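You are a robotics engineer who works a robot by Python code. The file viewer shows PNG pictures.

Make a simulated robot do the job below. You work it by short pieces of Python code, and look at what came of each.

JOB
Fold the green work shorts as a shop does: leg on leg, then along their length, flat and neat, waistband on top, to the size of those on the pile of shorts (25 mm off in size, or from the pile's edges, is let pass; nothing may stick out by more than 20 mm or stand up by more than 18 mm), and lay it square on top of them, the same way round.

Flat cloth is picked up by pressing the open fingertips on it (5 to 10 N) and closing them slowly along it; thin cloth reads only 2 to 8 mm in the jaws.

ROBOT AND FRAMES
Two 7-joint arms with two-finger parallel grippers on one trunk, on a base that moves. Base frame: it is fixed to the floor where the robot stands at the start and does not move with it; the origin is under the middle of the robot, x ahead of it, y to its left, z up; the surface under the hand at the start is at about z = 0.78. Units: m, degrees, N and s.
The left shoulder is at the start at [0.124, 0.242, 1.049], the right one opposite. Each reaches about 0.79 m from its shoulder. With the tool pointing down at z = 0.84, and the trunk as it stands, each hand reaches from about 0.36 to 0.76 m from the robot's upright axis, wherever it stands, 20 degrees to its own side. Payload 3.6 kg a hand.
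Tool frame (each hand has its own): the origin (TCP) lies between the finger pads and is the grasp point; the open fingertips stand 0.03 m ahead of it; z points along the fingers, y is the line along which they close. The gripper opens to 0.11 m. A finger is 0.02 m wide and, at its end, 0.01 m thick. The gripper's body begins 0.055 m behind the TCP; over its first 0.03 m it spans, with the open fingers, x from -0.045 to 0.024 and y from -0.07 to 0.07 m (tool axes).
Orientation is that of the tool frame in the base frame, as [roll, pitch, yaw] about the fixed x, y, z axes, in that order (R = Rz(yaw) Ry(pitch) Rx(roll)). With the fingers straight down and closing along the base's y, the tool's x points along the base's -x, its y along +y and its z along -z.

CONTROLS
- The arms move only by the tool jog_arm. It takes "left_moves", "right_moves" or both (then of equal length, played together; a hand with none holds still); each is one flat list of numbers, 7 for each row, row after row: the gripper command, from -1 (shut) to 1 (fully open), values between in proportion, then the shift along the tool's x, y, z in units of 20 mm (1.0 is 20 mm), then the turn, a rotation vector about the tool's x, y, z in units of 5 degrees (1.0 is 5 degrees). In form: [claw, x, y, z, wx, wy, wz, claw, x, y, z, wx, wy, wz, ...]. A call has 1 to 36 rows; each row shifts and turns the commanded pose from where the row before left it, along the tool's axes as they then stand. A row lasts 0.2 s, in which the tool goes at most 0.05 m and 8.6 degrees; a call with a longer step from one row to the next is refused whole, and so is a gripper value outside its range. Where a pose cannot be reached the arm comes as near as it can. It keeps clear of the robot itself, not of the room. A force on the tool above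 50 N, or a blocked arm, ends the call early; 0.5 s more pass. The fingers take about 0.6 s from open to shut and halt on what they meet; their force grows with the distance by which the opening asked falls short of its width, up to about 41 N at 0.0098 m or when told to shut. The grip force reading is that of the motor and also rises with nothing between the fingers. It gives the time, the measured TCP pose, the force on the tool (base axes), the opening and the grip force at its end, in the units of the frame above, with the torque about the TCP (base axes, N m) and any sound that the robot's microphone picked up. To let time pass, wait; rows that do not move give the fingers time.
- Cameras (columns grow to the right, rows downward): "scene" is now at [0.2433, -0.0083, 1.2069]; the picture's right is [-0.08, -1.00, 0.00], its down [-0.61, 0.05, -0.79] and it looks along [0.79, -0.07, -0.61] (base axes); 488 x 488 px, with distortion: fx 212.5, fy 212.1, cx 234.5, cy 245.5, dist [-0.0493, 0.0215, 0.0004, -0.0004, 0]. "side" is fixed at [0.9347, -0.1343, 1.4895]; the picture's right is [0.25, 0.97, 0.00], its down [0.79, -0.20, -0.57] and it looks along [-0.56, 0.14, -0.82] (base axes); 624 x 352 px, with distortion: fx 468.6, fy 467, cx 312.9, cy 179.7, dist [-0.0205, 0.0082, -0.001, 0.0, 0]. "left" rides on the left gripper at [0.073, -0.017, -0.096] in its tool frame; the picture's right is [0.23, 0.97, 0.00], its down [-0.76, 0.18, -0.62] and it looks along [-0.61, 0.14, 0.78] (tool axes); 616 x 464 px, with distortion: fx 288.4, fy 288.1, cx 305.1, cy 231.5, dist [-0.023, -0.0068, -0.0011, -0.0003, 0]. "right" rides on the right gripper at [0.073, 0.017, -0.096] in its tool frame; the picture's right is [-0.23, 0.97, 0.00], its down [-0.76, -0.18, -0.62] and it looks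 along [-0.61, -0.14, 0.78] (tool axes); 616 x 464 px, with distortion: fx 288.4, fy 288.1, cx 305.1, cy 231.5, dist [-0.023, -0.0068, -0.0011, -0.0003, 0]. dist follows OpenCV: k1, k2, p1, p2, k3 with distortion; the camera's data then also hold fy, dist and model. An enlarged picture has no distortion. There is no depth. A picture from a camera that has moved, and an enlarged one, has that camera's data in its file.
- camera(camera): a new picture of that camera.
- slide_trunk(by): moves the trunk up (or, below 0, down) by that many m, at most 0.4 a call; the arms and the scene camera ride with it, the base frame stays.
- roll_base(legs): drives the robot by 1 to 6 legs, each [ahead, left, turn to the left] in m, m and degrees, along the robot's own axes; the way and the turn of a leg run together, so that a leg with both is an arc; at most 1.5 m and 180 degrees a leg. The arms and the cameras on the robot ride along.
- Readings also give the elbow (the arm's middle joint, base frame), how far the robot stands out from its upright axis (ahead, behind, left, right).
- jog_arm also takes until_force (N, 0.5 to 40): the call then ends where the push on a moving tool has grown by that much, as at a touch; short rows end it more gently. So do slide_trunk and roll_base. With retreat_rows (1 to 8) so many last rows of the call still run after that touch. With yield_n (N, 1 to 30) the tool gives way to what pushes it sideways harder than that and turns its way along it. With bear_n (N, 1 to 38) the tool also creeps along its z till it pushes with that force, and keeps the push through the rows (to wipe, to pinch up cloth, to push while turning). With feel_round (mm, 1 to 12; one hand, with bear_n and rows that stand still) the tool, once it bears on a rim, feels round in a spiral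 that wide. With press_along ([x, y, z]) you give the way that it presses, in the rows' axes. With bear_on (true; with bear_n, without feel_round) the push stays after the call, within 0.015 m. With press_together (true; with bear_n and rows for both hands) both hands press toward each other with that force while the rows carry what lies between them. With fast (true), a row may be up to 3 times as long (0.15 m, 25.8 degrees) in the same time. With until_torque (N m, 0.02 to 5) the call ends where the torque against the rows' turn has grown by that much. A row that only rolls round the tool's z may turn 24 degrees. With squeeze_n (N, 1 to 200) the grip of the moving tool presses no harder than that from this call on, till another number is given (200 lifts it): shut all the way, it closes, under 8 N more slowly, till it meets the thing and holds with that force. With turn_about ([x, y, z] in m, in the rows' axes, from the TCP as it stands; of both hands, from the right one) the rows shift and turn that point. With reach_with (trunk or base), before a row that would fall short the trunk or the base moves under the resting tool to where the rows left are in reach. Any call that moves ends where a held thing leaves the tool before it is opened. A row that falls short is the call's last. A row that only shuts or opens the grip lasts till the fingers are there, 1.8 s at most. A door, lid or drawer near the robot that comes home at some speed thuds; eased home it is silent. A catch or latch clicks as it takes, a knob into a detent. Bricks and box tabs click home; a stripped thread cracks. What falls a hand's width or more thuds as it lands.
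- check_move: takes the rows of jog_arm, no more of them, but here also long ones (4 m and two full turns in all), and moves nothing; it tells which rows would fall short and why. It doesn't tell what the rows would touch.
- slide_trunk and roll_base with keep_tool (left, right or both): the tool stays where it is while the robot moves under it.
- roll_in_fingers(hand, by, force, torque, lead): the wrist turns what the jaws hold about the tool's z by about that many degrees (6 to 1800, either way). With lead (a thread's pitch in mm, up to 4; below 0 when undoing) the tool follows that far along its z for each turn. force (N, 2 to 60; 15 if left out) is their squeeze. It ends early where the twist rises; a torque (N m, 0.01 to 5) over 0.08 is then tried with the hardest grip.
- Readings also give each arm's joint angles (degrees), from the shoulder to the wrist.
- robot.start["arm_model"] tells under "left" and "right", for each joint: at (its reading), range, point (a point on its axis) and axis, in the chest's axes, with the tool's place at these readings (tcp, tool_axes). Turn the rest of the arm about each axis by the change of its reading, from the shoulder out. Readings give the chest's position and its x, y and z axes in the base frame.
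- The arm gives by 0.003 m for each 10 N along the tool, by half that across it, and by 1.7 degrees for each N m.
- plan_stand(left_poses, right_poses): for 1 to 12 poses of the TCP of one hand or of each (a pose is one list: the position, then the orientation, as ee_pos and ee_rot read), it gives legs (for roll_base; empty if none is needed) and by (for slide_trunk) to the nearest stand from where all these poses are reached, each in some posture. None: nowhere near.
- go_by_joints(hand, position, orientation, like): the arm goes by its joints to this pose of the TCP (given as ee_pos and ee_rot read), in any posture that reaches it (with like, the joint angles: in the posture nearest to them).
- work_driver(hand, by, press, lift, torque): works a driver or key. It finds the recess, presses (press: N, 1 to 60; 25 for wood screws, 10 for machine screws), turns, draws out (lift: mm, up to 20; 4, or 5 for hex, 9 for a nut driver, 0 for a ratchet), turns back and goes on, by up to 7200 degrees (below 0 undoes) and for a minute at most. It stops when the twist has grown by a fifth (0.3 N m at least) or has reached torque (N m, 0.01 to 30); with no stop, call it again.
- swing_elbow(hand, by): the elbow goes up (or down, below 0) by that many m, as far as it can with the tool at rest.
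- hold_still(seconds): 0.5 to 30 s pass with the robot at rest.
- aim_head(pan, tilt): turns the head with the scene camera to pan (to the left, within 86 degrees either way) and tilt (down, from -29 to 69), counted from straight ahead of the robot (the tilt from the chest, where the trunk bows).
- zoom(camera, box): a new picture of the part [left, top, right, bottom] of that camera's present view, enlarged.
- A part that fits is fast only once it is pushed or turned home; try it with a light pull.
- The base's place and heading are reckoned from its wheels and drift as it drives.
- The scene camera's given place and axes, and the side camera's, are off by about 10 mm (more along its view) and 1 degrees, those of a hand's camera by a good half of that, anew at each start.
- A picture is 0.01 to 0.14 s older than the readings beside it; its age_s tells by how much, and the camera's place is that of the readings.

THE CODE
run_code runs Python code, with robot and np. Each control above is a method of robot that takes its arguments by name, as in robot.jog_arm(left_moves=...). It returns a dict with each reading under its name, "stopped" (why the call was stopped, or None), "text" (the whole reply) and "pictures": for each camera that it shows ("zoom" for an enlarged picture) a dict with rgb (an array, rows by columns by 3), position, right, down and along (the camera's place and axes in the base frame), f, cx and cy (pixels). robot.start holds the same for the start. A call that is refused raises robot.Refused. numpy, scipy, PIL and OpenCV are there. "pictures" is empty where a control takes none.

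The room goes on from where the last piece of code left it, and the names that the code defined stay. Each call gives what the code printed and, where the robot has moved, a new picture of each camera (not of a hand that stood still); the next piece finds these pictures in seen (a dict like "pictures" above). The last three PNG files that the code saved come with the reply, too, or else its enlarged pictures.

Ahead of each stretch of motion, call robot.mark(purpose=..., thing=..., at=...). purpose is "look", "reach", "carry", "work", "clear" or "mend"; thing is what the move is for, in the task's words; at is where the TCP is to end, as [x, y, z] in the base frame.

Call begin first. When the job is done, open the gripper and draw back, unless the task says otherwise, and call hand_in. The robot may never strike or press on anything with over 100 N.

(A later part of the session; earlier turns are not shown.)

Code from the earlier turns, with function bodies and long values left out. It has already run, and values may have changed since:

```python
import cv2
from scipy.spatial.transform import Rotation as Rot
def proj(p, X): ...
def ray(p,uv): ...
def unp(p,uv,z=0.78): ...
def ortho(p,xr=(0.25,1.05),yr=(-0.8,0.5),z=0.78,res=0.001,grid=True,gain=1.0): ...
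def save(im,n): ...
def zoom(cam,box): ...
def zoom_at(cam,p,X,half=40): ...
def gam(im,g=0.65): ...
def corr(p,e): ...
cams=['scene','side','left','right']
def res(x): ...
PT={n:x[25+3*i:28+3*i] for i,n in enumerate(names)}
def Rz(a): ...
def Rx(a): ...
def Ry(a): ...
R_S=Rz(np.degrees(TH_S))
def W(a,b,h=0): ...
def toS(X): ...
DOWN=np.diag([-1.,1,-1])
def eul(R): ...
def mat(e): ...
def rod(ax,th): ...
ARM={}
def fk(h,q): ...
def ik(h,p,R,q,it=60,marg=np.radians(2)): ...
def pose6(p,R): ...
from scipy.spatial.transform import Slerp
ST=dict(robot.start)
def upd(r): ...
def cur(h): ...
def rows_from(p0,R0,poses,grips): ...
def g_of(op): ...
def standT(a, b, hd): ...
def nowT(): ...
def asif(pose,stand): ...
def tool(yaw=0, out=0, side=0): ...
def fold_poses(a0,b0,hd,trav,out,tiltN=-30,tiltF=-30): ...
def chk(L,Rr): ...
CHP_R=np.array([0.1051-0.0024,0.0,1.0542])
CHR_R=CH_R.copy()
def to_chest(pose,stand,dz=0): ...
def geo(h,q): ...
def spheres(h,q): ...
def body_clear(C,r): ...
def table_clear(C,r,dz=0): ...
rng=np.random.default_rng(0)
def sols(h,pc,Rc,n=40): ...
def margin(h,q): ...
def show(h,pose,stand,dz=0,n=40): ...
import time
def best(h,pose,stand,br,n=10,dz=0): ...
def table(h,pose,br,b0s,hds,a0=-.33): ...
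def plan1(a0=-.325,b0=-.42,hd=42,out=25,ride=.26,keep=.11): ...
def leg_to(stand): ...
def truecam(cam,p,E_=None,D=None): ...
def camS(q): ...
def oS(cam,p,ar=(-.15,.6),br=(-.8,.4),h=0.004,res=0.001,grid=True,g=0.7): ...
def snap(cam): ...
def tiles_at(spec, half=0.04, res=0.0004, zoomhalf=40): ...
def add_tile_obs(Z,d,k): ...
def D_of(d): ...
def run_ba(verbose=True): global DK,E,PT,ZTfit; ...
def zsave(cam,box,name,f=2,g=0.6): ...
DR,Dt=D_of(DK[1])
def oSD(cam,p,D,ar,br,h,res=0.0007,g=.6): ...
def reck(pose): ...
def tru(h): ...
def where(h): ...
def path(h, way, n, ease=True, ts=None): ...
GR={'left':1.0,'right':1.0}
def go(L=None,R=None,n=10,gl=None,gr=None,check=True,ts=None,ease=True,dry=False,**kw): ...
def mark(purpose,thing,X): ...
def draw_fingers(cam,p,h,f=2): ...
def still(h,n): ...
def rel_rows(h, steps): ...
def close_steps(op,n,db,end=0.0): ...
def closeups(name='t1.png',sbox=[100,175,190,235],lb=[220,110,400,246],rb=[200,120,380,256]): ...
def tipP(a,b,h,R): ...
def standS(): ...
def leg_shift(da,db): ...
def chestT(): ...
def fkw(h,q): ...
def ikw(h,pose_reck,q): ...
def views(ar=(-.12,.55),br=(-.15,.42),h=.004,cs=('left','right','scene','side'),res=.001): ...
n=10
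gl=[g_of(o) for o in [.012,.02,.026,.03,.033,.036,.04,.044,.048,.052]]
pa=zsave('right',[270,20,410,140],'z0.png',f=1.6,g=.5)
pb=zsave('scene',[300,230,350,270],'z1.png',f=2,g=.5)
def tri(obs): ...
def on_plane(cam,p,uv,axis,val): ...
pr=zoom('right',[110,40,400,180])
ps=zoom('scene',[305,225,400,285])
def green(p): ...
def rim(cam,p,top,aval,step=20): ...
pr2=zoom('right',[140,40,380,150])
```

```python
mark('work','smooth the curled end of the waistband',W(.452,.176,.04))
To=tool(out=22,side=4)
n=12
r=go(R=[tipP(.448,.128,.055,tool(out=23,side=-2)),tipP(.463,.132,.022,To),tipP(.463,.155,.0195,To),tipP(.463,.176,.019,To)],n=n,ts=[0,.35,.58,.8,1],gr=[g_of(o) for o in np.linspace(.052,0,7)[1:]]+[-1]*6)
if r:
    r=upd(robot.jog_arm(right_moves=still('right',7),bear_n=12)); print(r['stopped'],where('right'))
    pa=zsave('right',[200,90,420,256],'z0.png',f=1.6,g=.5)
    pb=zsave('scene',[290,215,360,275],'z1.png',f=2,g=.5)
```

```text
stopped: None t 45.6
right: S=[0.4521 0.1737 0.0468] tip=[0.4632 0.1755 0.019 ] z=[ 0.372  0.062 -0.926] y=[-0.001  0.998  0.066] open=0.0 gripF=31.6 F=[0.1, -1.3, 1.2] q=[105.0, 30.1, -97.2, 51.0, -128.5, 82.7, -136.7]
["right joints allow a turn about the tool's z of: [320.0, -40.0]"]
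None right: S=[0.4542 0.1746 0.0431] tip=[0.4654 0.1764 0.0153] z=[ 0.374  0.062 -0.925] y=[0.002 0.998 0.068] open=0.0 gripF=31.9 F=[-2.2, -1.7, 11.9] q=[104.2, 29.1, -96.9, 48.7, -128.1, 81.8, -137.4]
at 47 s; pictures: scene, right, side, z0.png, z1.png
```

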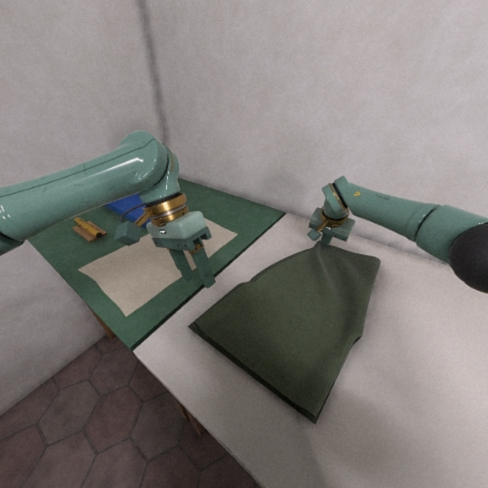

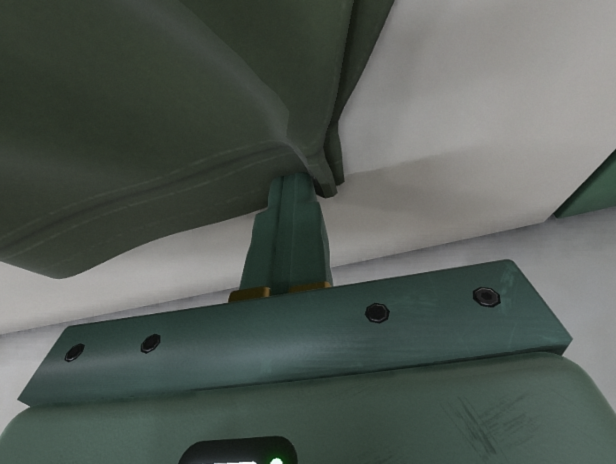

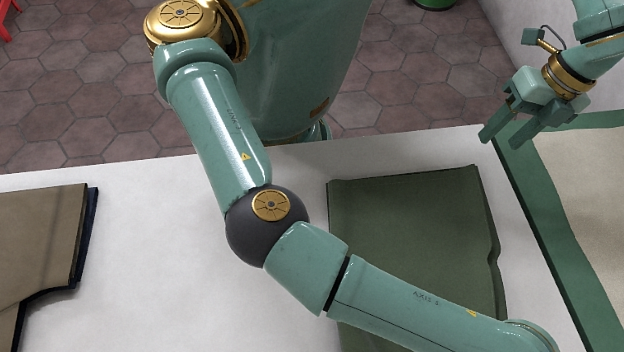

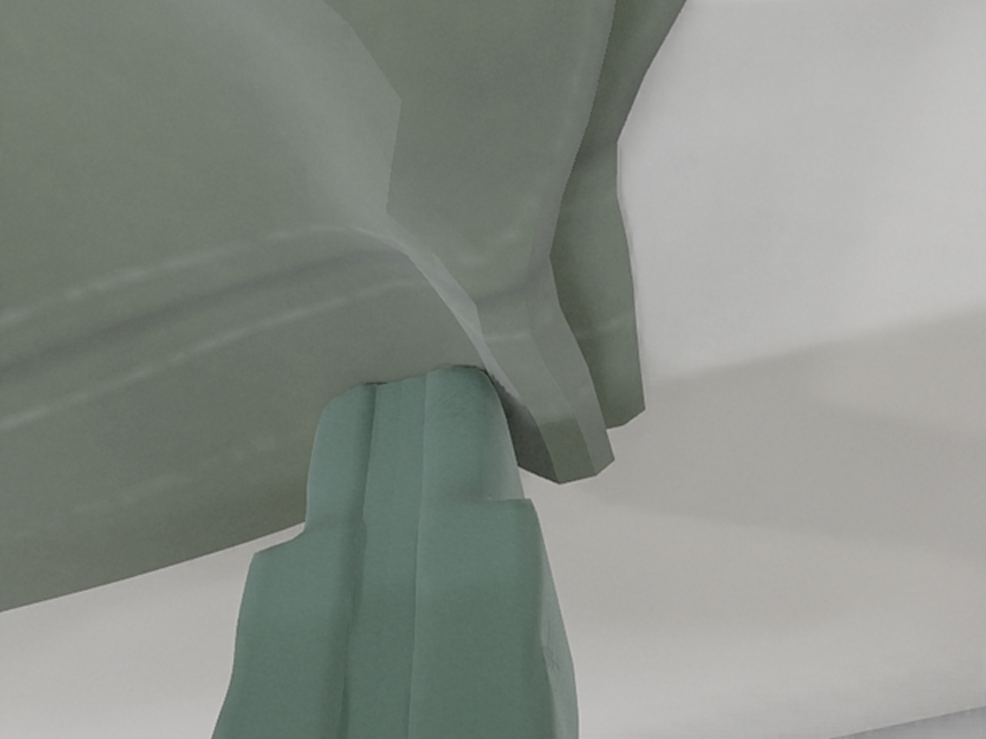

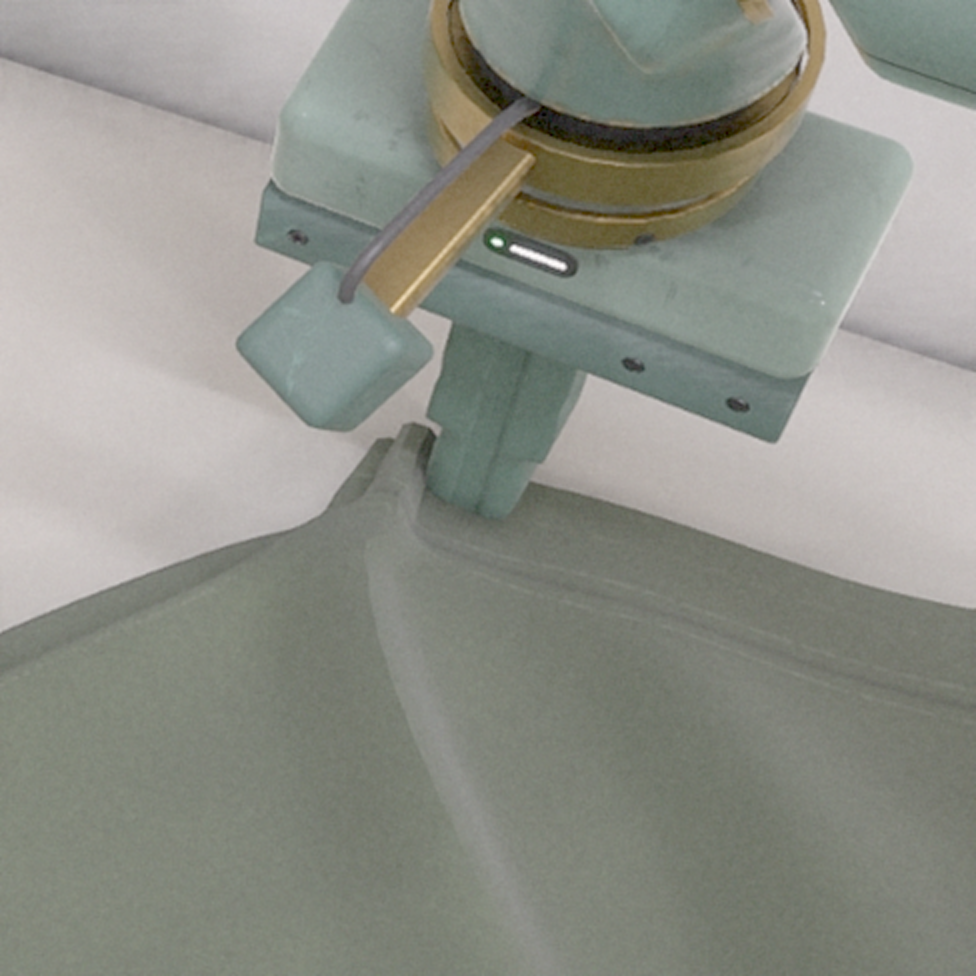

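```python
Pn=views()
pz=zsave('scene',[170,210,400,440],'z0.png')
```

```text
at 47 s; pictures: t1.png, t2.png, z0.png
```

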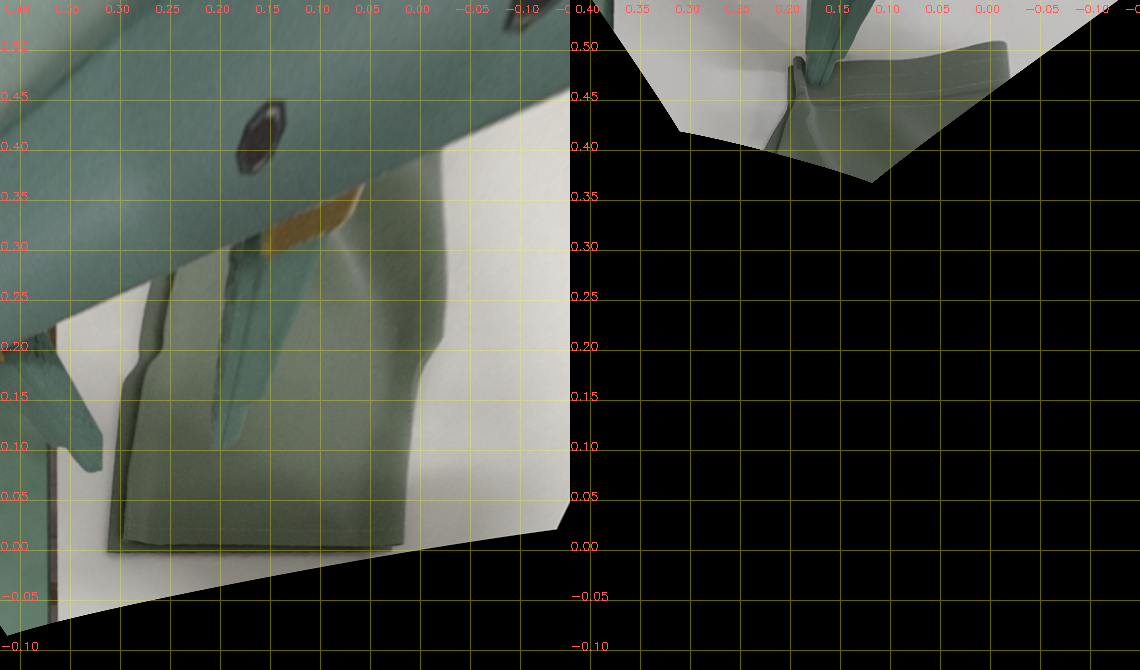

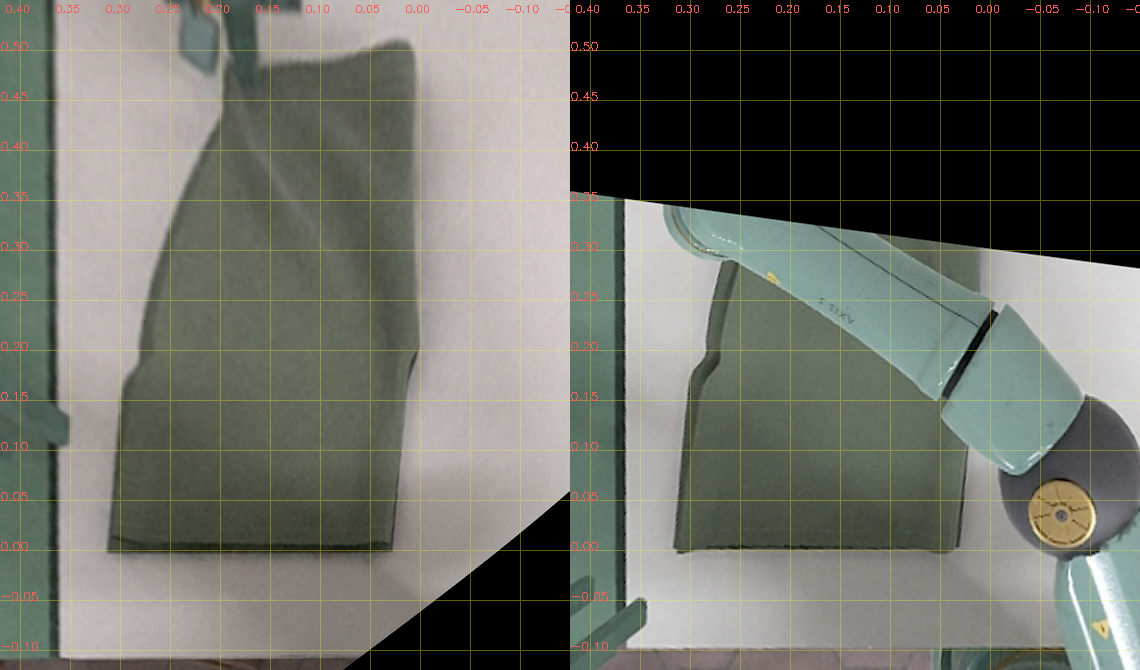

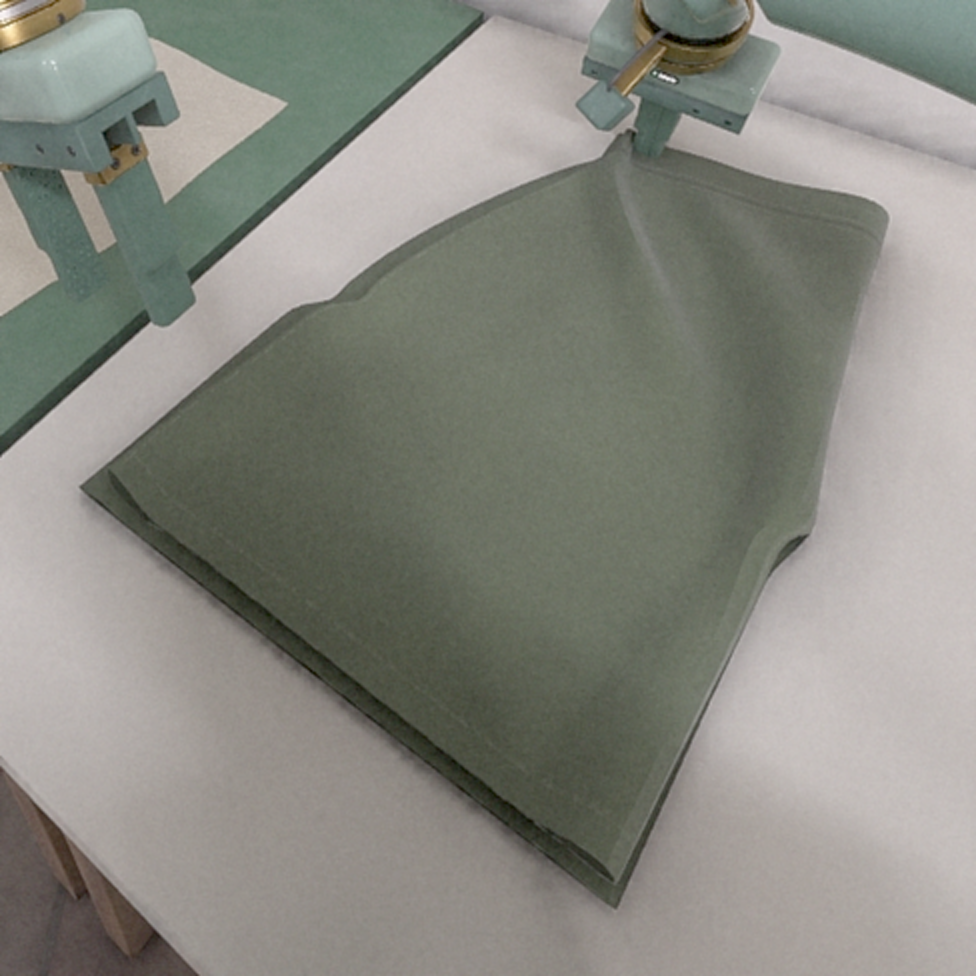

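```python
rows=[-1,0,0,0,0,0,0][:0]
# lean 3 degrees more onto the inner finger (about the tool's x, keeping the tips), then open with the inner finger at rest
rows+=[-1,0,-0.0016/0.02,0,-3/5,0,0]
ops=np.linspace(0,.04,9)
for o0,o1 in zip(ops[:-1],ops[1:]): rows+=[g_of(o1),0,(o1-o0)/2/0.02,0,0,0,0]
p_,R_=tru('right'); Rn=R_@Rx(-3); print('y after',(R_S.T@Rn)[:,1],'tip shift',R_S.T@(0.03*Rn[:,2]-0.0016*R_[:,1]-0.03*R_[:,2]))
r=upd(robot.jog_arm(right_moves=rows)); GR['right']=g_of(.04); print(r['stopped'],where('right'),r['right_wrist_torque'])
pa=zsave('right',[200,90,420,256],'z0.png',f=1.6,g=.5)
pb=zsave('scene',[285,215,355,275],'z1.png',f=2,g=.5)
```

```text
y after [-0.0174  0.9931  0.1163] tip shift [-0. -0.  0.]
None right: S=[0.4547 0.1915 0.0451] tip=[0.466  0.1948 0.0175] z=[ 0.377  0.111 -0.92 ] y=[-0.016  0.993  0.113] open=0.0406 gripF=0.8 F=[-0.4, -2.9, 10.1] q=[103.7, 27.4, -95.2, 46.5, -127.0, 79.2, -137.6] [-0.35, 0.1, 0.01]
at 49 s; pictures: scene, right, side, z0.png, z1.png
```

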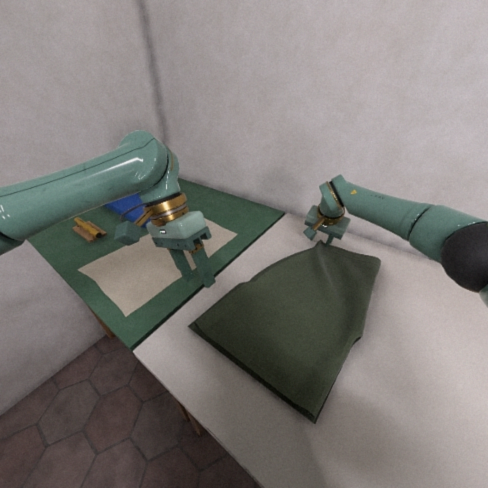

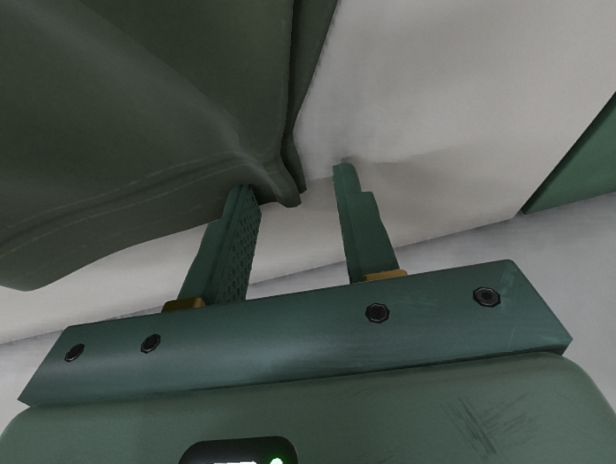

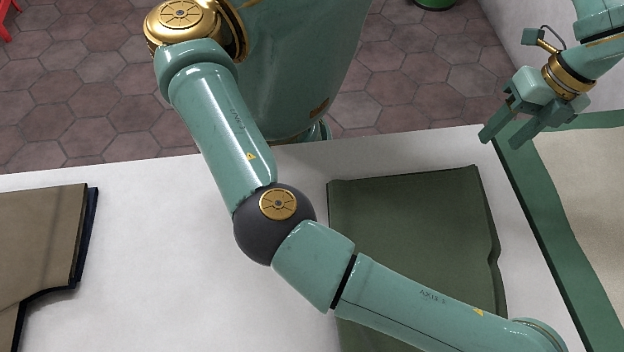

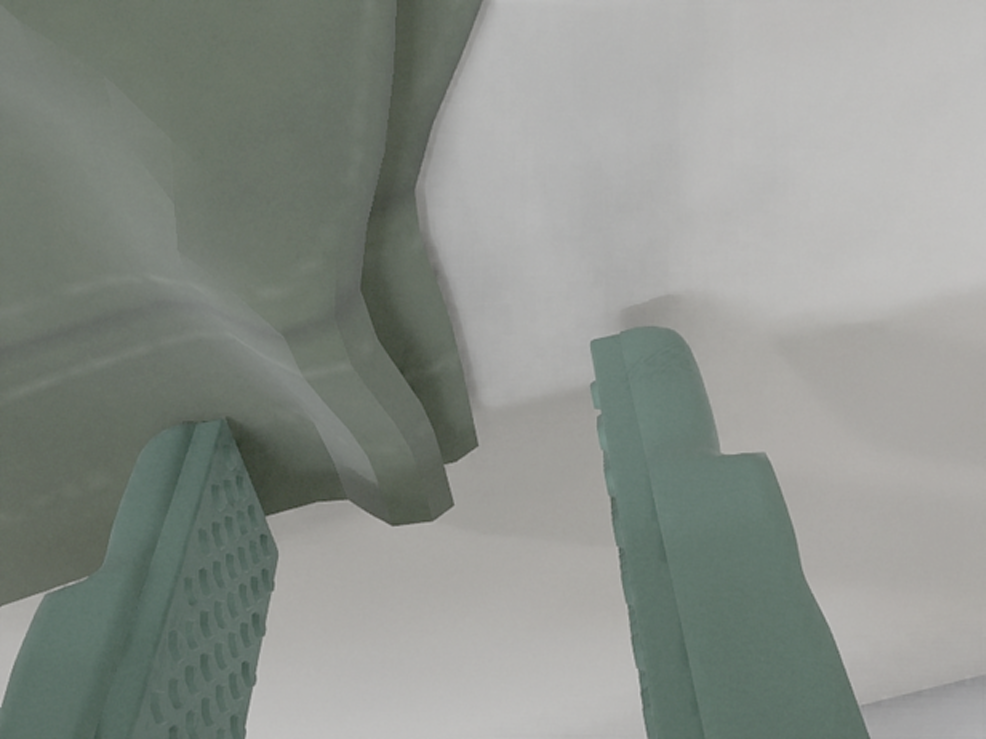

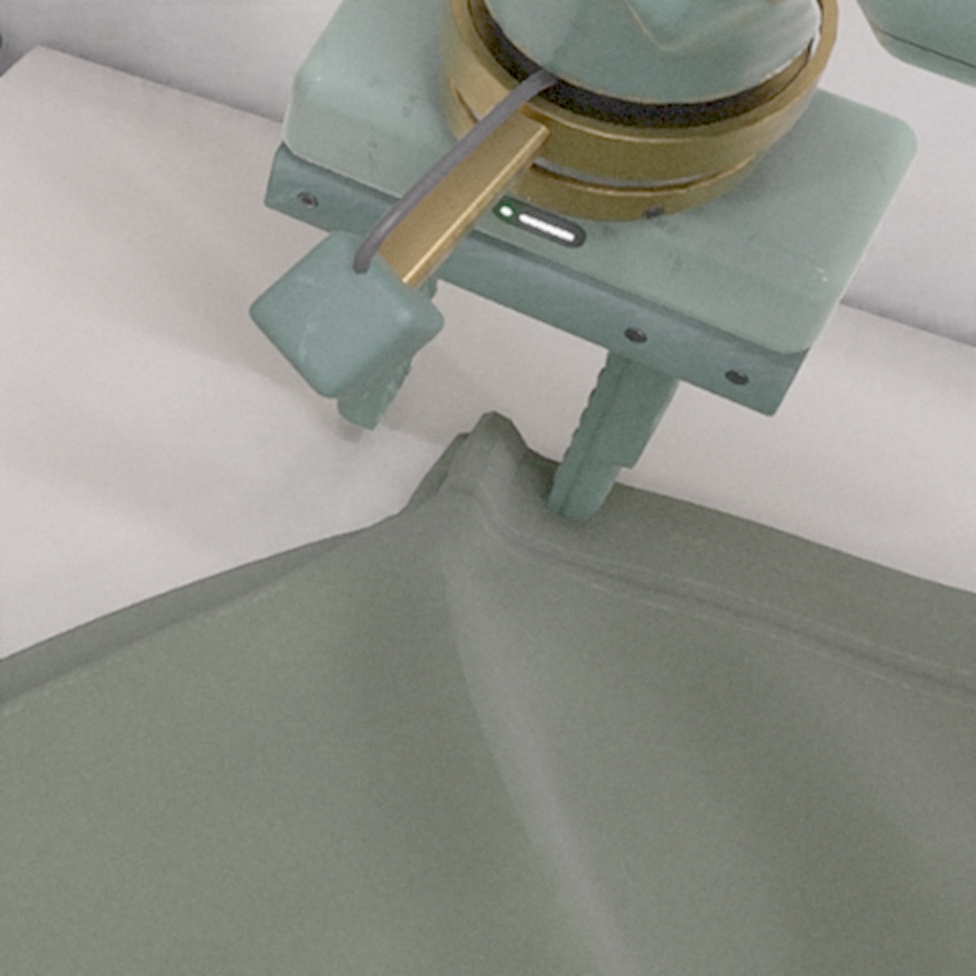

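```python
def best2(h,pose,stand,br,n=8,dz=0):
    pc,Rc=to_chest(pose,stand,dz); A=ARM[h]; bq=None; bs=-99
    if np.linalg.norm(pc-0.19*Rc[:,2]-A['pt'][1])>0.61: return -99,None
    for i in range(n):
        q=np.radians([rng.uniform(60,160),rng.uniform(0,70),rng.uniform(-120,-50),rng.uniform(50,110),-115*br,100*br,rng.uniform(-120,120)])
        q,e=ik(h,pc,Rc,q,it=30)
        if e>1e-3 or np.sign(q[5])!=br: continue
        C,r=spheres(h,q)
        if table_clear(C,r,dz)<0.03: continue
        s=min(margin(h,q).min(),np.degrees(q[3])-22,400*body_clear(C,r).min()-10)
        if s>bs: bs,bq=s,q
    return bs,bq
def table2(items,b0s,hds,a0,dz=0):
    print('   hd\\b0',' '.join(f'{b:9.2f}' for b in b0s))
    for hd in hds:
        print(f'   {hd:5d}',' '.join(' '+'/'.join((lambda s:'  .' if s<-50 else f'{s:3.0f}')(best2(h,p,standT(a0,b,hd),-1 if h=='left' else 1,dz=dz)[0]) for h,p in items)+' ' for b in b0s))
print('pick'); table2([('left',tipP(.2,.245,.005,tool(yaw=-90))),('right',tipP(.2,.03,.005,tool(yaw=-90)))],[-.06,0,.06,.12],[30,20,10,0,-10],-.34)
print('lift'); table2([('left',tipP(.2,.245,.33,tool(yaw=-90))),('right',tipP(.2,.03,.33,tool(yaw=-90)))],[-.06,0,.06,.12],[30,20,10,0,-10],-.34)
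print('lay start'); table2([('left',tipP(.21,-.40,.31,tool(yaw=-180))),('right',tipP(-.005,-.40,.31,tool(yaw=-180)))],[-.25,-.32,-.4,-.48,-.56],[-10,-25,-40,-55,-70],-.36)
print('lay end'); table2([('left',tipP(.21,-.645,.04,tool(yaw=-180,side=42))),('right',tipP(-.005,-.645,.04,tool(yaw=-180,side=42)))],[-.25,-.32,-.4,-.48,-.56],[-10,-25,-40,-55,-70],-.36)
```

```text
pick
   hd\b0     -0.06      0.00      0.06      0.12
      30   23/ 35    17/ 27    10/ 21     ./ 17 
      20   39/ 43    34/ 38    28/ 31    20/ 26 
      10   44/ 32    45/ 40    41/ 42    35/ 36 
       0   43/ 16    41/ 27    42/ 35    45/ 42 
     -10   34/  .    31/ 10    32/ 22    34/ 31 
lift
   hd\b0     -0.06      0.00      0.06      0.12
      30    ./ 22     ./ 20     ./ 14     ./  4 
      20    ./ 27     ./ 23     ./ 22     ./ 18 
      10    ./ 21     ./ 26     ./ 24     ./ 22 
       0    ./  .     ./ 16     ./ 27     ./ 27 
     -10    ./  .     ./  .     ./  7     ./ 20 
lay start
   hd\b0     -0.25     -0.32     -0.40     -0.48     -0.56
     -10    ./ 17     ./  9     ./  6     ./  2     ./  . 
     -25    ./ 17     ./  7     ./ -2     ./  .     ./  . 
     -40    ./ 10     ./ -4     ./  .     ./  .     ./  . 
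     -55    ./  .     ./  .     ./  .     ./  .     ./  . 
     -70    ./  .     ./  .     ./  .     ./  .     ./  . 
lay end
   hd\b0     -0.25     -0.32     -0.40     -0.48     -0.56
     -10    ./ 36     ./ 25     ./ 16     ./ 10     ./ 10 
     -25    ./ 48     ./ 38     ./ 29    -6/ 25     5/ 25 
     -40    ./ 45     ./ 44     ./ 41     2/ 35     9/ 27 
     -55    ./ 22     ./ 24     ./ 22     6/ 16    10/  8 
     -70    ./  .     ./  .     6/  .     8/  .     ./  .
at 49 s; pictures: none, as the robot has not moved
```

```python
CH0=(CHP_R.copy(),CHR_R.copy())
def set_trunk(zc,pitch=0):
    global CHP_R,CHR_R
    CHR_R=Ry(pitch); CHP_R=np.array([0.353*np.sin(np.radians(pitch)),0,zc])
for zc in [1.17,1.27]:
    set_trunk(zc); print('=== chest z',zc)
    print('lift'); table2([('left',tipP(.2,.245,.31,tool(yaw=-90))),('right',tipP(.2,.03,.31,tool(yaw=-90)))],[0,.06,.12],[20,10,0,-10],-.33)
    print('lay start'); table2([('left',tipP(.21,-.40,.31,tool(yaw=-180))),('right',tipP(-.005,-.40,.31,tool(yaw=-180)))],[-.25,-.32,-.4,-.48,-.56],[-10,-25,-40,-55,-70],-.34)
    print('lay end'); table2([('left',tipP(.21,-.645,.04,tool(yaw=-180,side=42))),('right',tipP(-.005,-.645,.04,tool(yaw=-180,side=42)))],[-.25,-.32,-.4,-.48,-.56],[-10,-25,-40,-55,-70],-.34)
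CHP_R,CHR_R=CH0
```

```text
=== chest z 1.17
lift
   hd\b0      0.00      0.06      0.12
      20    ./ 42     ./ 46     ./ 44 
      10   26/ 30    25/ 39    19/ 45 
       0   20/  8    21/ 25    22/ 34 
     -10   17/  .    17/  .    18/ 13 
lay start
   hd\b0     -0.25     -0.32     -0.40     -0.48     -0.56
     -10    ./ 35     4/ 37    23/ 26    19/ 12    19/  . 
     -25   22/ 33    20/ 24    18/ 11    16/  .    16/  . 
     -40   19/ 18    17/  8    15/  .     9/  .     4/  . 
     -55   16/  .    14/  .     6/  .     2/  .     9/  . 
     -70    7/  .     2/  .     3/  .     6/  .     5/  . 
lay end
   hd\b0     -0.25     -0.32     -0.40     -0.48     -0.56
     -10    ./ 55     ./ 54     ./ 44     ./ 39     ./ 37 
     -25    ./ 34     ./ 45     ./ 43     ./ 38     ./ 33 
     -40    ./  .     ./ 21     ./ 28     ./ 22    16/ 19 
     -55    ./  .     ./  .     ./ -5    18/  3    28/  1 
     -70    ./  .     ./  .    16/  .    22/  .    30/  . 
=== chest z 1.27
lift
   hd\b0      0.00      0.06      0.12
      20    7/ 43     4/ 48     ./ 43 
      10   36/ 32    31/ 39    25/ 45 
       0   35/ 16    34/ 27    34/ 35 
     -10   34/  .    33/  7    34/ 20 
lay start
   hd\b0     -0.25     -0.32     -0.40     -0.48     -0.56
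     -10    ./ 29    19/ 35    34/ 26    34/ 12    35/  . 
     -25   31/ 33    37/ 24    34/ 11    33/  .    32/  . 
     -40   35/ 18    33/  9    32/  .    31/  .    31/  . 
     -55   32/  .    32/  .    27/  .    23/  .    23/  . 
     -70   31/  .    24/  .    18/  .    16/  .     4/  . 
lay end
   hd\b0     -0.25     -0.32     -0.40     -0.48     -0.56
     -10    ./ 38     ./ 49     ./ 48     ./ 44     ./ 39 
     -25    ./  3     ./ 30     ./ 36     ./ 31     ./ 26 
     -40    ./  .     ./  .     ./ 14     ./ 15     ./ 10 
     -55    ./  .     ./  .     ./  .     ./  .    27/  . 
     -70    ./  .     ./  .     ./  .    27/  .    44/  .
at 49 s; pictures: none, as the robot has not moved
```

```python
def G(rot,side=0,lean=0):
    # rot: garment's turn about the vertical (0 at the pick, -90 at the pile); side: fingers point back along the garment; lean: fingers lean to the outer seam
    return R_S@Rz(rot)@Ry(side)@Rx(lean)@Rz(-90)@DOWN
print((R_S.T@G(-90,40,0))[:,2],(R_S.T@G(-90,0,15))[:,2],(R_S.T@G(0,0,15))[:,2],(R_S.T@G(0,0,15))[:,0])
def worst(items,stand):
    out=[]
    for h in['left','right']:
        s=99
        for hh,p in items:
            if hh==h:
                s=min(s,best2(h,p,stand,-1 if h=='left' else 1,n=7)[0])
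                if s<-50: break
        out.append(s)
    return out
def table3(items,b0s,hds,a0):
    print('   hd\\b0',' '.join(f'{b:9.2f}' for b in b0s))
    for hd in hds:
        print(f'   {hd:5d}',' '.join(' '+'/'.join('  .' if s<-50 else f'{s:3.0f}' for s in worst(items,standT(a0,b,hd)))+' ' for b in b0s))
def lay_items(lean,sides=(20,28,36)):
    it=[]
    for (b,h),sd in zip([(-.46,.265),(-.55,.18),(-.645,.04)],sides):
        it+=[('left',tipP(.21,b,h,G(-90,sd,lean))),('right',tipP(-.005,b,h,G(-90,sd,0)))]
    return it[::-1]
t0=time.time()
for zc,pt in [(1.054,17),(1.11,8),(1.17,0),(1.25,0)]:
    set_trunk(zc,pt); print('== chest',zc,pt)
    table3(lay_items(15),[-.35,-.4,-.45,-.5,-.55],[-20,-30,-40,-50],-.34)
CHP_R,CHR_R=CH0; print(time.time()-t0)
```

```text
[-0.      0.6428 -0.766 ] [ 0.2588  0.     -0.9659] [ 0.      0.2588 -0.9659] [-0.      0.9659  0.2588]
== chest 1.054 17
   hd\b0     -0.35     -0.40     -0.45     -0.50     -0.55
     -20    ./ 14     ./  4     ./ -2     8/ -2     6/ -1 
     -30    ./ 13     3/  5     2/  2     3/ -1     ./-14 
     -40    ./ 14     ./  7     ./  0     ./  .     ./  . 
     -50    ./  8     ./  0     ./  .     ./  .     ./  . 
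== chest 1.11 8
   hd\b0     -0.35     -0.40     -0.45     -0.50     -0.55
     -20    ./ 26     ./ 25     ./ 26     2/ 21    18/ 13 
     -30    ./ 33     ./ 27     5/ 20    17/ 10    18/  3 
     -40    ./ 23     5/ 16    14/  9    14/  .     6/  . 
     -50    5/ 11    10/  5     6/  .     ./  .     ./  . 
== chest 1.17 0
   hd\b0     -0.35     -0.40     -0.45     -0.50     -0.55
     -20    ./ 37     ./ 36     ./ 30     ./ 22     ./ 13 
     -30    ./ 33     ./ 27     ./ 19     ./ 12    20/  3 
     -40    ./ 23     ./ 16     ./  9    23/  .    25/  . 
     -50    ./  9     ./  5    20/  .    19/  .     6/  . 
== chest 1.25 0
   hd\b0     -0.35     -0.40     -0.45     -0.50     -0.55
     -20    ./ 37     ./ 35     ./ 29     ./ 22     ./ 13 
     -30    ./ 32     ./ 26     ./ 20     ./ 12     ./  3 
     -40    ./ 18     ./ 16     ./  9     ./  .    26/  . 
     -50    ./  .     ./ -9     ./  .    22/  .    17/  . 
9.396152973175049
at 49 s; pictures: none, as the robot has not moved
```

```python
LEAN=15
def standT_reck(a,b,hd):
    P,R=standT(a,b,hd); return DR.T@(P-Dt),DR.T@R
def as_now(pose,stand):   # true pose for a planned (true) stand -> the true pose that is the same relative to the robot now
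    P,Rb=stand; P0,R0=nowT(); P0=DR@P0+Dt; R0=DR@R0; p,R=pose
    return P0+R0@Rb.T@(p-P),R0@Rb.T@R
s3=standT(-.338,.045,5)
hL=as_now(tipP(.2,.243,.085,G(0,0,LEAN)),s3); hR=as_now(tipP(.2,.032,.085,G(0,0,0)),s3)
print(toS(hL[0]),toS(hR[0]))
pR,RR=tru('right'); pL,RL=tru('left')
upR=(pR+np.array([0,0,.045])-R_S@np.array([.008,0,0]),RR)
midL=(pL+(hL[0]-pL)*0.3,Slerp([0,1],Rot.from_matrix([RL,hL[1]]))(0.3).as_matrix())
mark('reach','green work shorts, at the line of the cross fold',W(.2,.243,.035))
n=15
r=go(L=[midL,hL],R=[upR,hR],n=n,ts=[0,.25,1],gl=g_of(.056),gr=[g_of(.04)]*3+[g_of(o) for o in [.044,.048,.052,.056]]+[g_of(.056)]*8)
if r:
    leg=leg_to(standT_reck(-.338,.045,5)); print(leg)
    r=upd(robot.roll_base(legs=[leg])); print(r['stopped'],r['text'].split('\n')[-1],standS(),ST['stands out'])
    for h in['left','right']: print(where(h))
    Pn=views()
```

```text
[-0.0131  0.4102  0.114 ] [0.1076 0.2466 0.115 ]
stopped: None t 52.8
left: S=[-0.0124  0.4116  0.1138] tip=[-0.0169  0.4177  0.0848] z=[-0.153  0.205 -0.967] y=[ 0.805  0.594 -0.002] open=0.0554 gripF=0.2 F=[0.2, -0.3, 0.1] q=[106.9, 26.6, -84.8, 95.0, 136.8, -139.0, 25.5]
right: S=[0.1081 0.2464 0.1119] tip=[0.108  0.2464 0.0819] z=[-0.003  0.002 -1.   ] y=[ 0.805  0.594 -0.002] open=0.0562 gripF=0.1 F=[0.0, 0.1, 0.0] q=[107.6, 20.5, -84.8, 94.0, -128.1, 116.9, -50.8]
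["left joints allow a turn about the tool's z of: [210.0, -190.0]", "right joints allow a turn about the tool's z of: [240.0, -130.0]"]
[0.0384, 0.1022, -36.41]
None head pan, tilt: [-4.8, 37.9] (array([-0.3346,  0.0428]), np.float64(3.7057409729096644)) [0.61, 0.3, 0.42, 0.38]
left: S=[0.205  0.2272 0.1136] tip=[0.2051 0.2351 0.0846] z=[ 0.002  0.262 -0.965] y=[ 1.    -0.013 -0.002] open=0.0554 gripF=0.0 F=[0.1, -0.3, 0.1] q=[107.1, 26.3, -85.2, 94.8, 137.0, -139.1, 25.8]
right: S=[0.2018 0.0231 0.112 ] tip=[0.2017 0.0233 0.082 ] z=[-0.003  0.005 -1.   ] y=[ 1.    -0.012 -0.003] open=0.0562 gripF=0.1 F=[-0.2, -0.1, 0.1] q=[107.5, 20.5, -84.8, 93.9, -128.0, 116.8, -51.0]
at 55 s; pictures: scene, right, left, side, t1.png, t2.png
```

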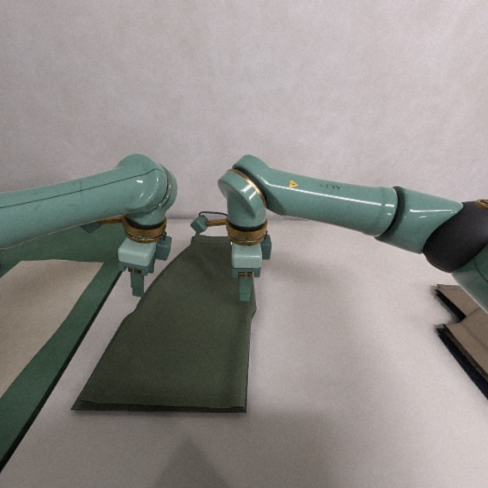

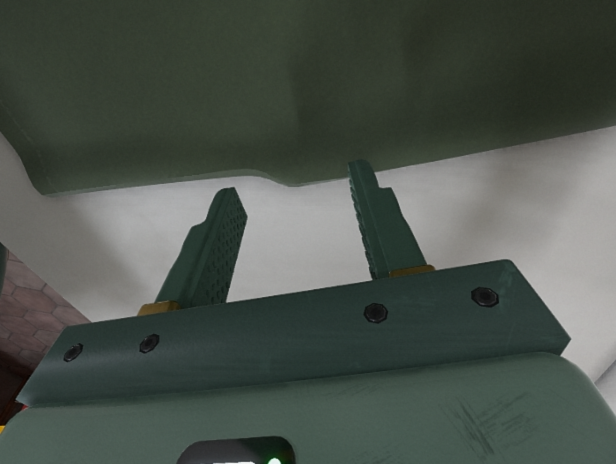

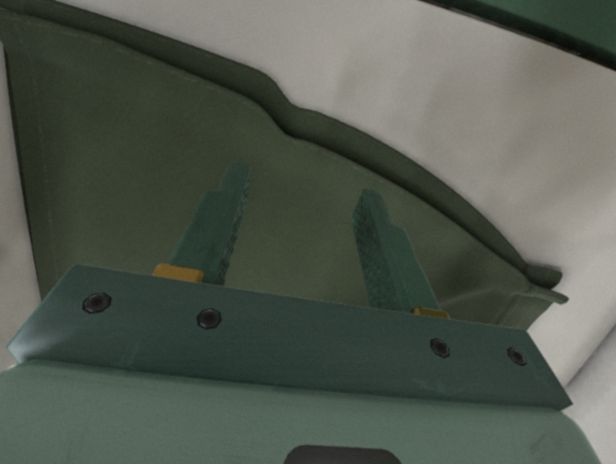

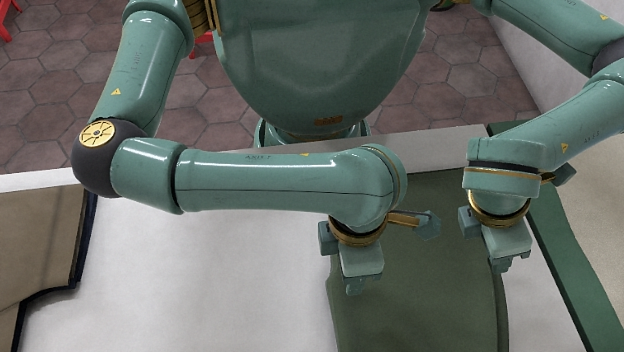

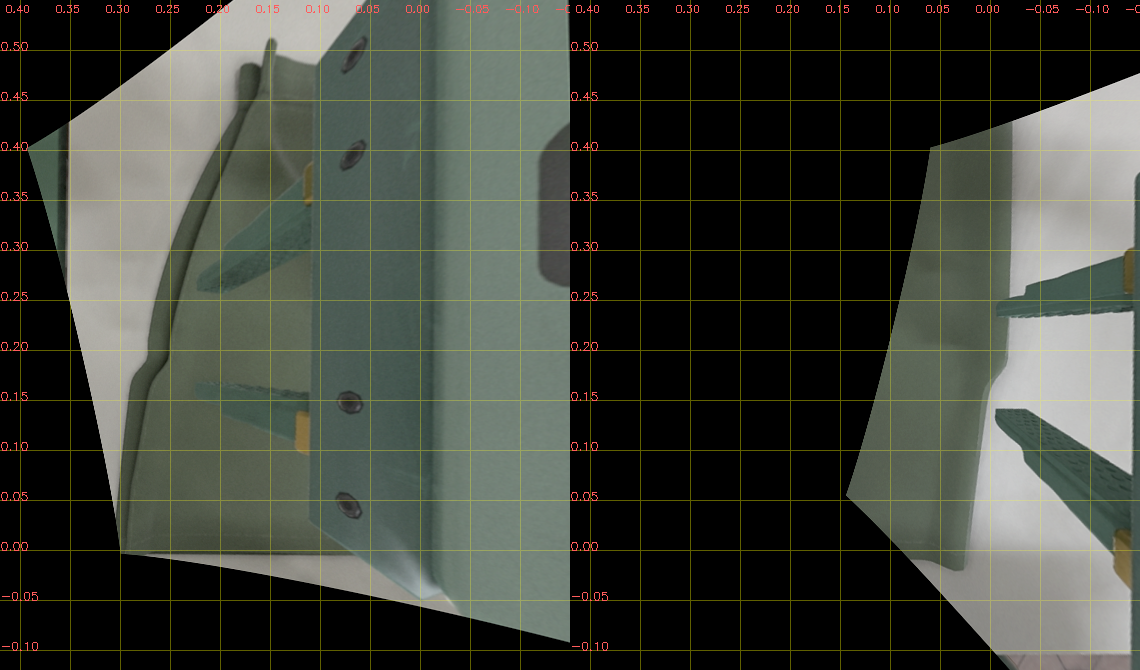

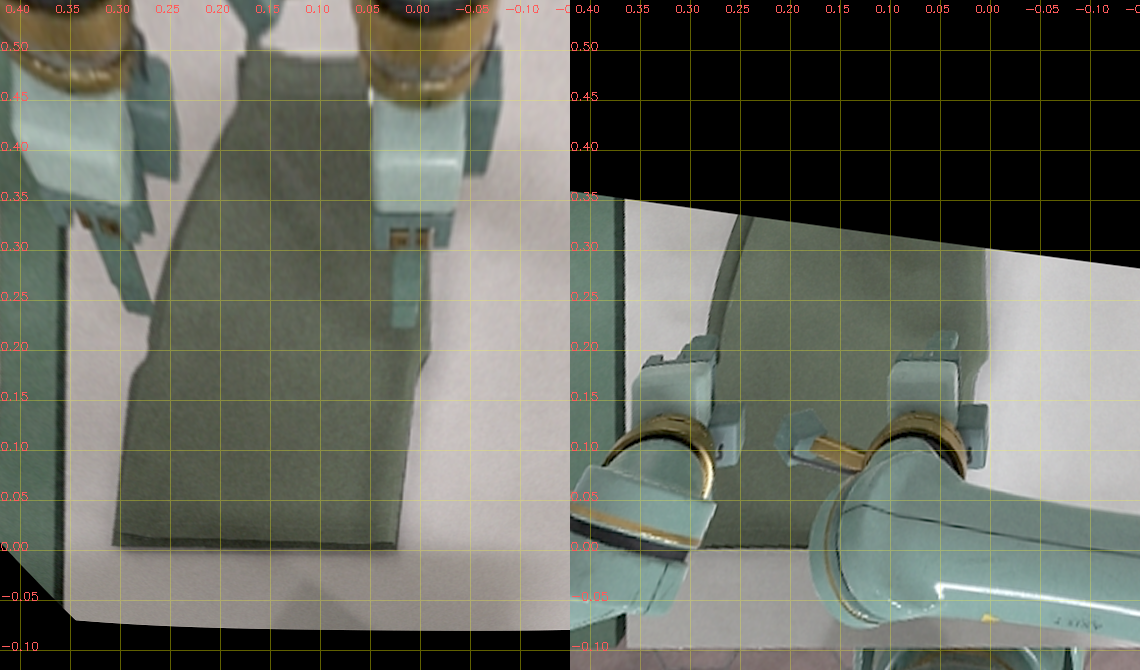

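```python
PS={n:toS(PT[n]) for n in PT}
spec=[('scene',n,PS[n]) for n in['tanWF','tanH1','tanH2','navyWF2']]+[('scene','hLO2',(0.001,.315,.005)),('scene','hLI2',(0.001,.031,.002)),('left','hLO2',(0.001,.315,.005)),('right','hLI2',(0.001,.031,.002)),('left','notch',(.19,.283,.004)),('side','notch',(.19,.283,.004)),('left','wb',(.48,.19,.01)),('scene','wb',(.48,.19,.01)),('right','cr',(.19,.0,.008)),('scene','cr',(.19,.0,.008)),('side','cr',(.19,.0,.008))]
im,Z2=tiles_at(spec); save(im,'t1.png')
pz=zsave('scene',[60,220,280,440],'z0.png')
pz=zsave('left',[440,220,600,340],'z1.png',f=1.6,g=.5)
```

```text
at 55 s; pictures: t1.png, z0.png, z1.png
```

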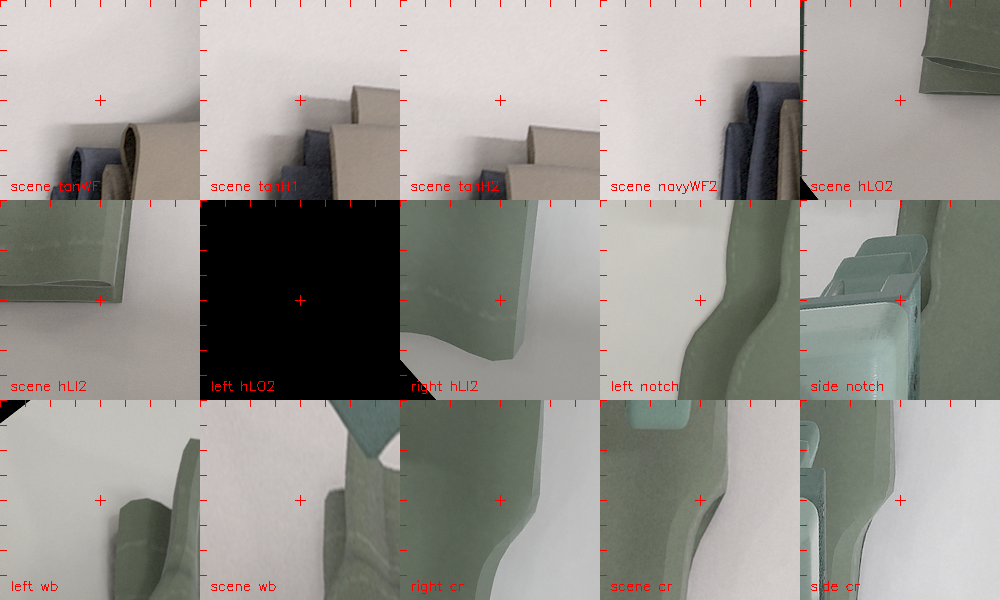

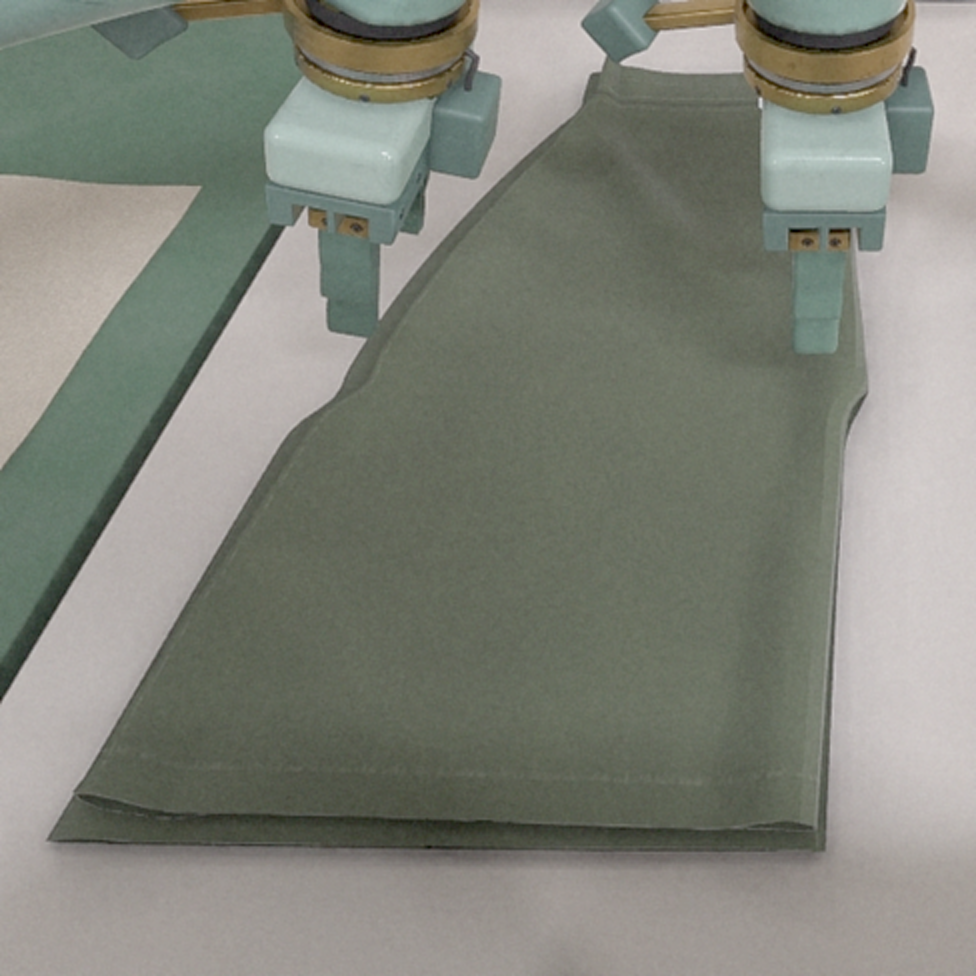

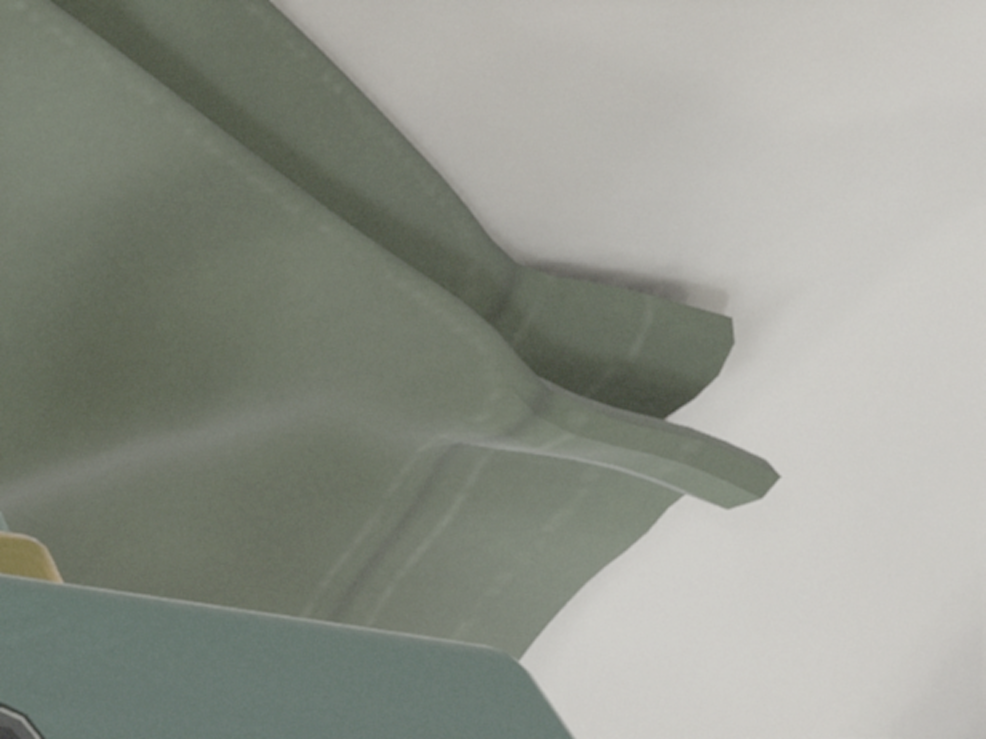

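```python
def relocate(Z,d):
    global DR,Dt
    A=[];B=[]
    for k,(u,v) in d.items():
        p,P,half,res_,D,E_=Z[k]
        A.append(W(P[0]+half-v*res_,P[1]+half-u*res_,0)[:2]); B.append(W(P[0],P[1],0)[:2])
    A=np.array(A);B=np.array(B); a=A-A.mean(0); b=B-B.mean(0)
    th=np.arctan2((a[:,0]*b[:,1]-a[:,1]*b[:,0]).sum(),(a*b).sum()); Rr=Rz(np.degrees(th)); t=np.r_[B.mean(0),0]-Rr@np.r_[A.mean(0),0]
    print('turn',np.degrees(th),'resid',((A@Rr[:2,:2].T+t[:2])-B).round(4).tolist())
    DR=Rr@DR; Dt=Rr@Dt+t
relocate(Z2,{('scene','tanWF'):(131,123),('scene','tanH1'):(131,126),('scene','tanH2'):(128,128),('scene','hLO2'):(120,93),('scene','hLI2'):(122,103)})
print(standS()); print(where('left')); print(where('right'))
Pn={c:snap(c) for c in cams}
def ortho_marks(c,p,ar,br,h,res,boxes):
    im=np.ascontiguousarray(oS(c,p,ar,br,h,res,True,.55))
    for a0,a1,b0,b1 in boxes:
        cv2.rectangle(im,(int((br[1]-b1)/res),int((ar[1]-a1)/res)),(int((br[1]-b0)/res),int((ar[1]-a0)/res)),(255,0,0),1)
    return im
bx=[(.2+s*.028,.2+s*.038,b-.01,b+.01) for s in(-1,1) for b in(.245,.032)]
save(np.hstack([ortho_marks(c,Pn[c],(-.03,.52),(-.04,.34),.008,.0009,bx) for c in['left','right','side']]),'t1.png')
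save(ortho_marks('scene',Pn['scene'],(-.03,.52),(-.04,.34),.008,.0007,bx),'t2.png')
```

```text
turn 0.9845840615806033 resid [[-0.0001, -0.0016], [0.0, 0.0001], [-0.0004, 0.0017], [-0.0001, 0.0003], [0.0007, -0.0006]]
(array([-0.333 ,  0.0454]), np.float64(4.690325034490268))
left: S=[0.2034 0.239  0.1136] tip=[0.2033 0.2469 0.0846] z=[-0.003  0.262 -0.965] y=[ 1.     0.004 -0.002] open=0.0554 gripF=0.0 F=[0.1, -0.3, 0.1] q=[107.1, 26.3, -85.2, 94.8, 137.0, -139.1, 25.8]
right: S=[0.2036 0.0349 0.112 ] tip=[0.2035 0.035  0.082 ] z=[-0.004  0.005 -1.   ] y=[ 1.     0.005 -0.003] open=0.0562 gripF=0.1 F=[-0.2, -0.1, 0.1] q=[107.5, 20.5, -84.8, 93.9, -128.0, 116.8, -51.0]
at 55 s; pictures: t1.png, t2.png
```

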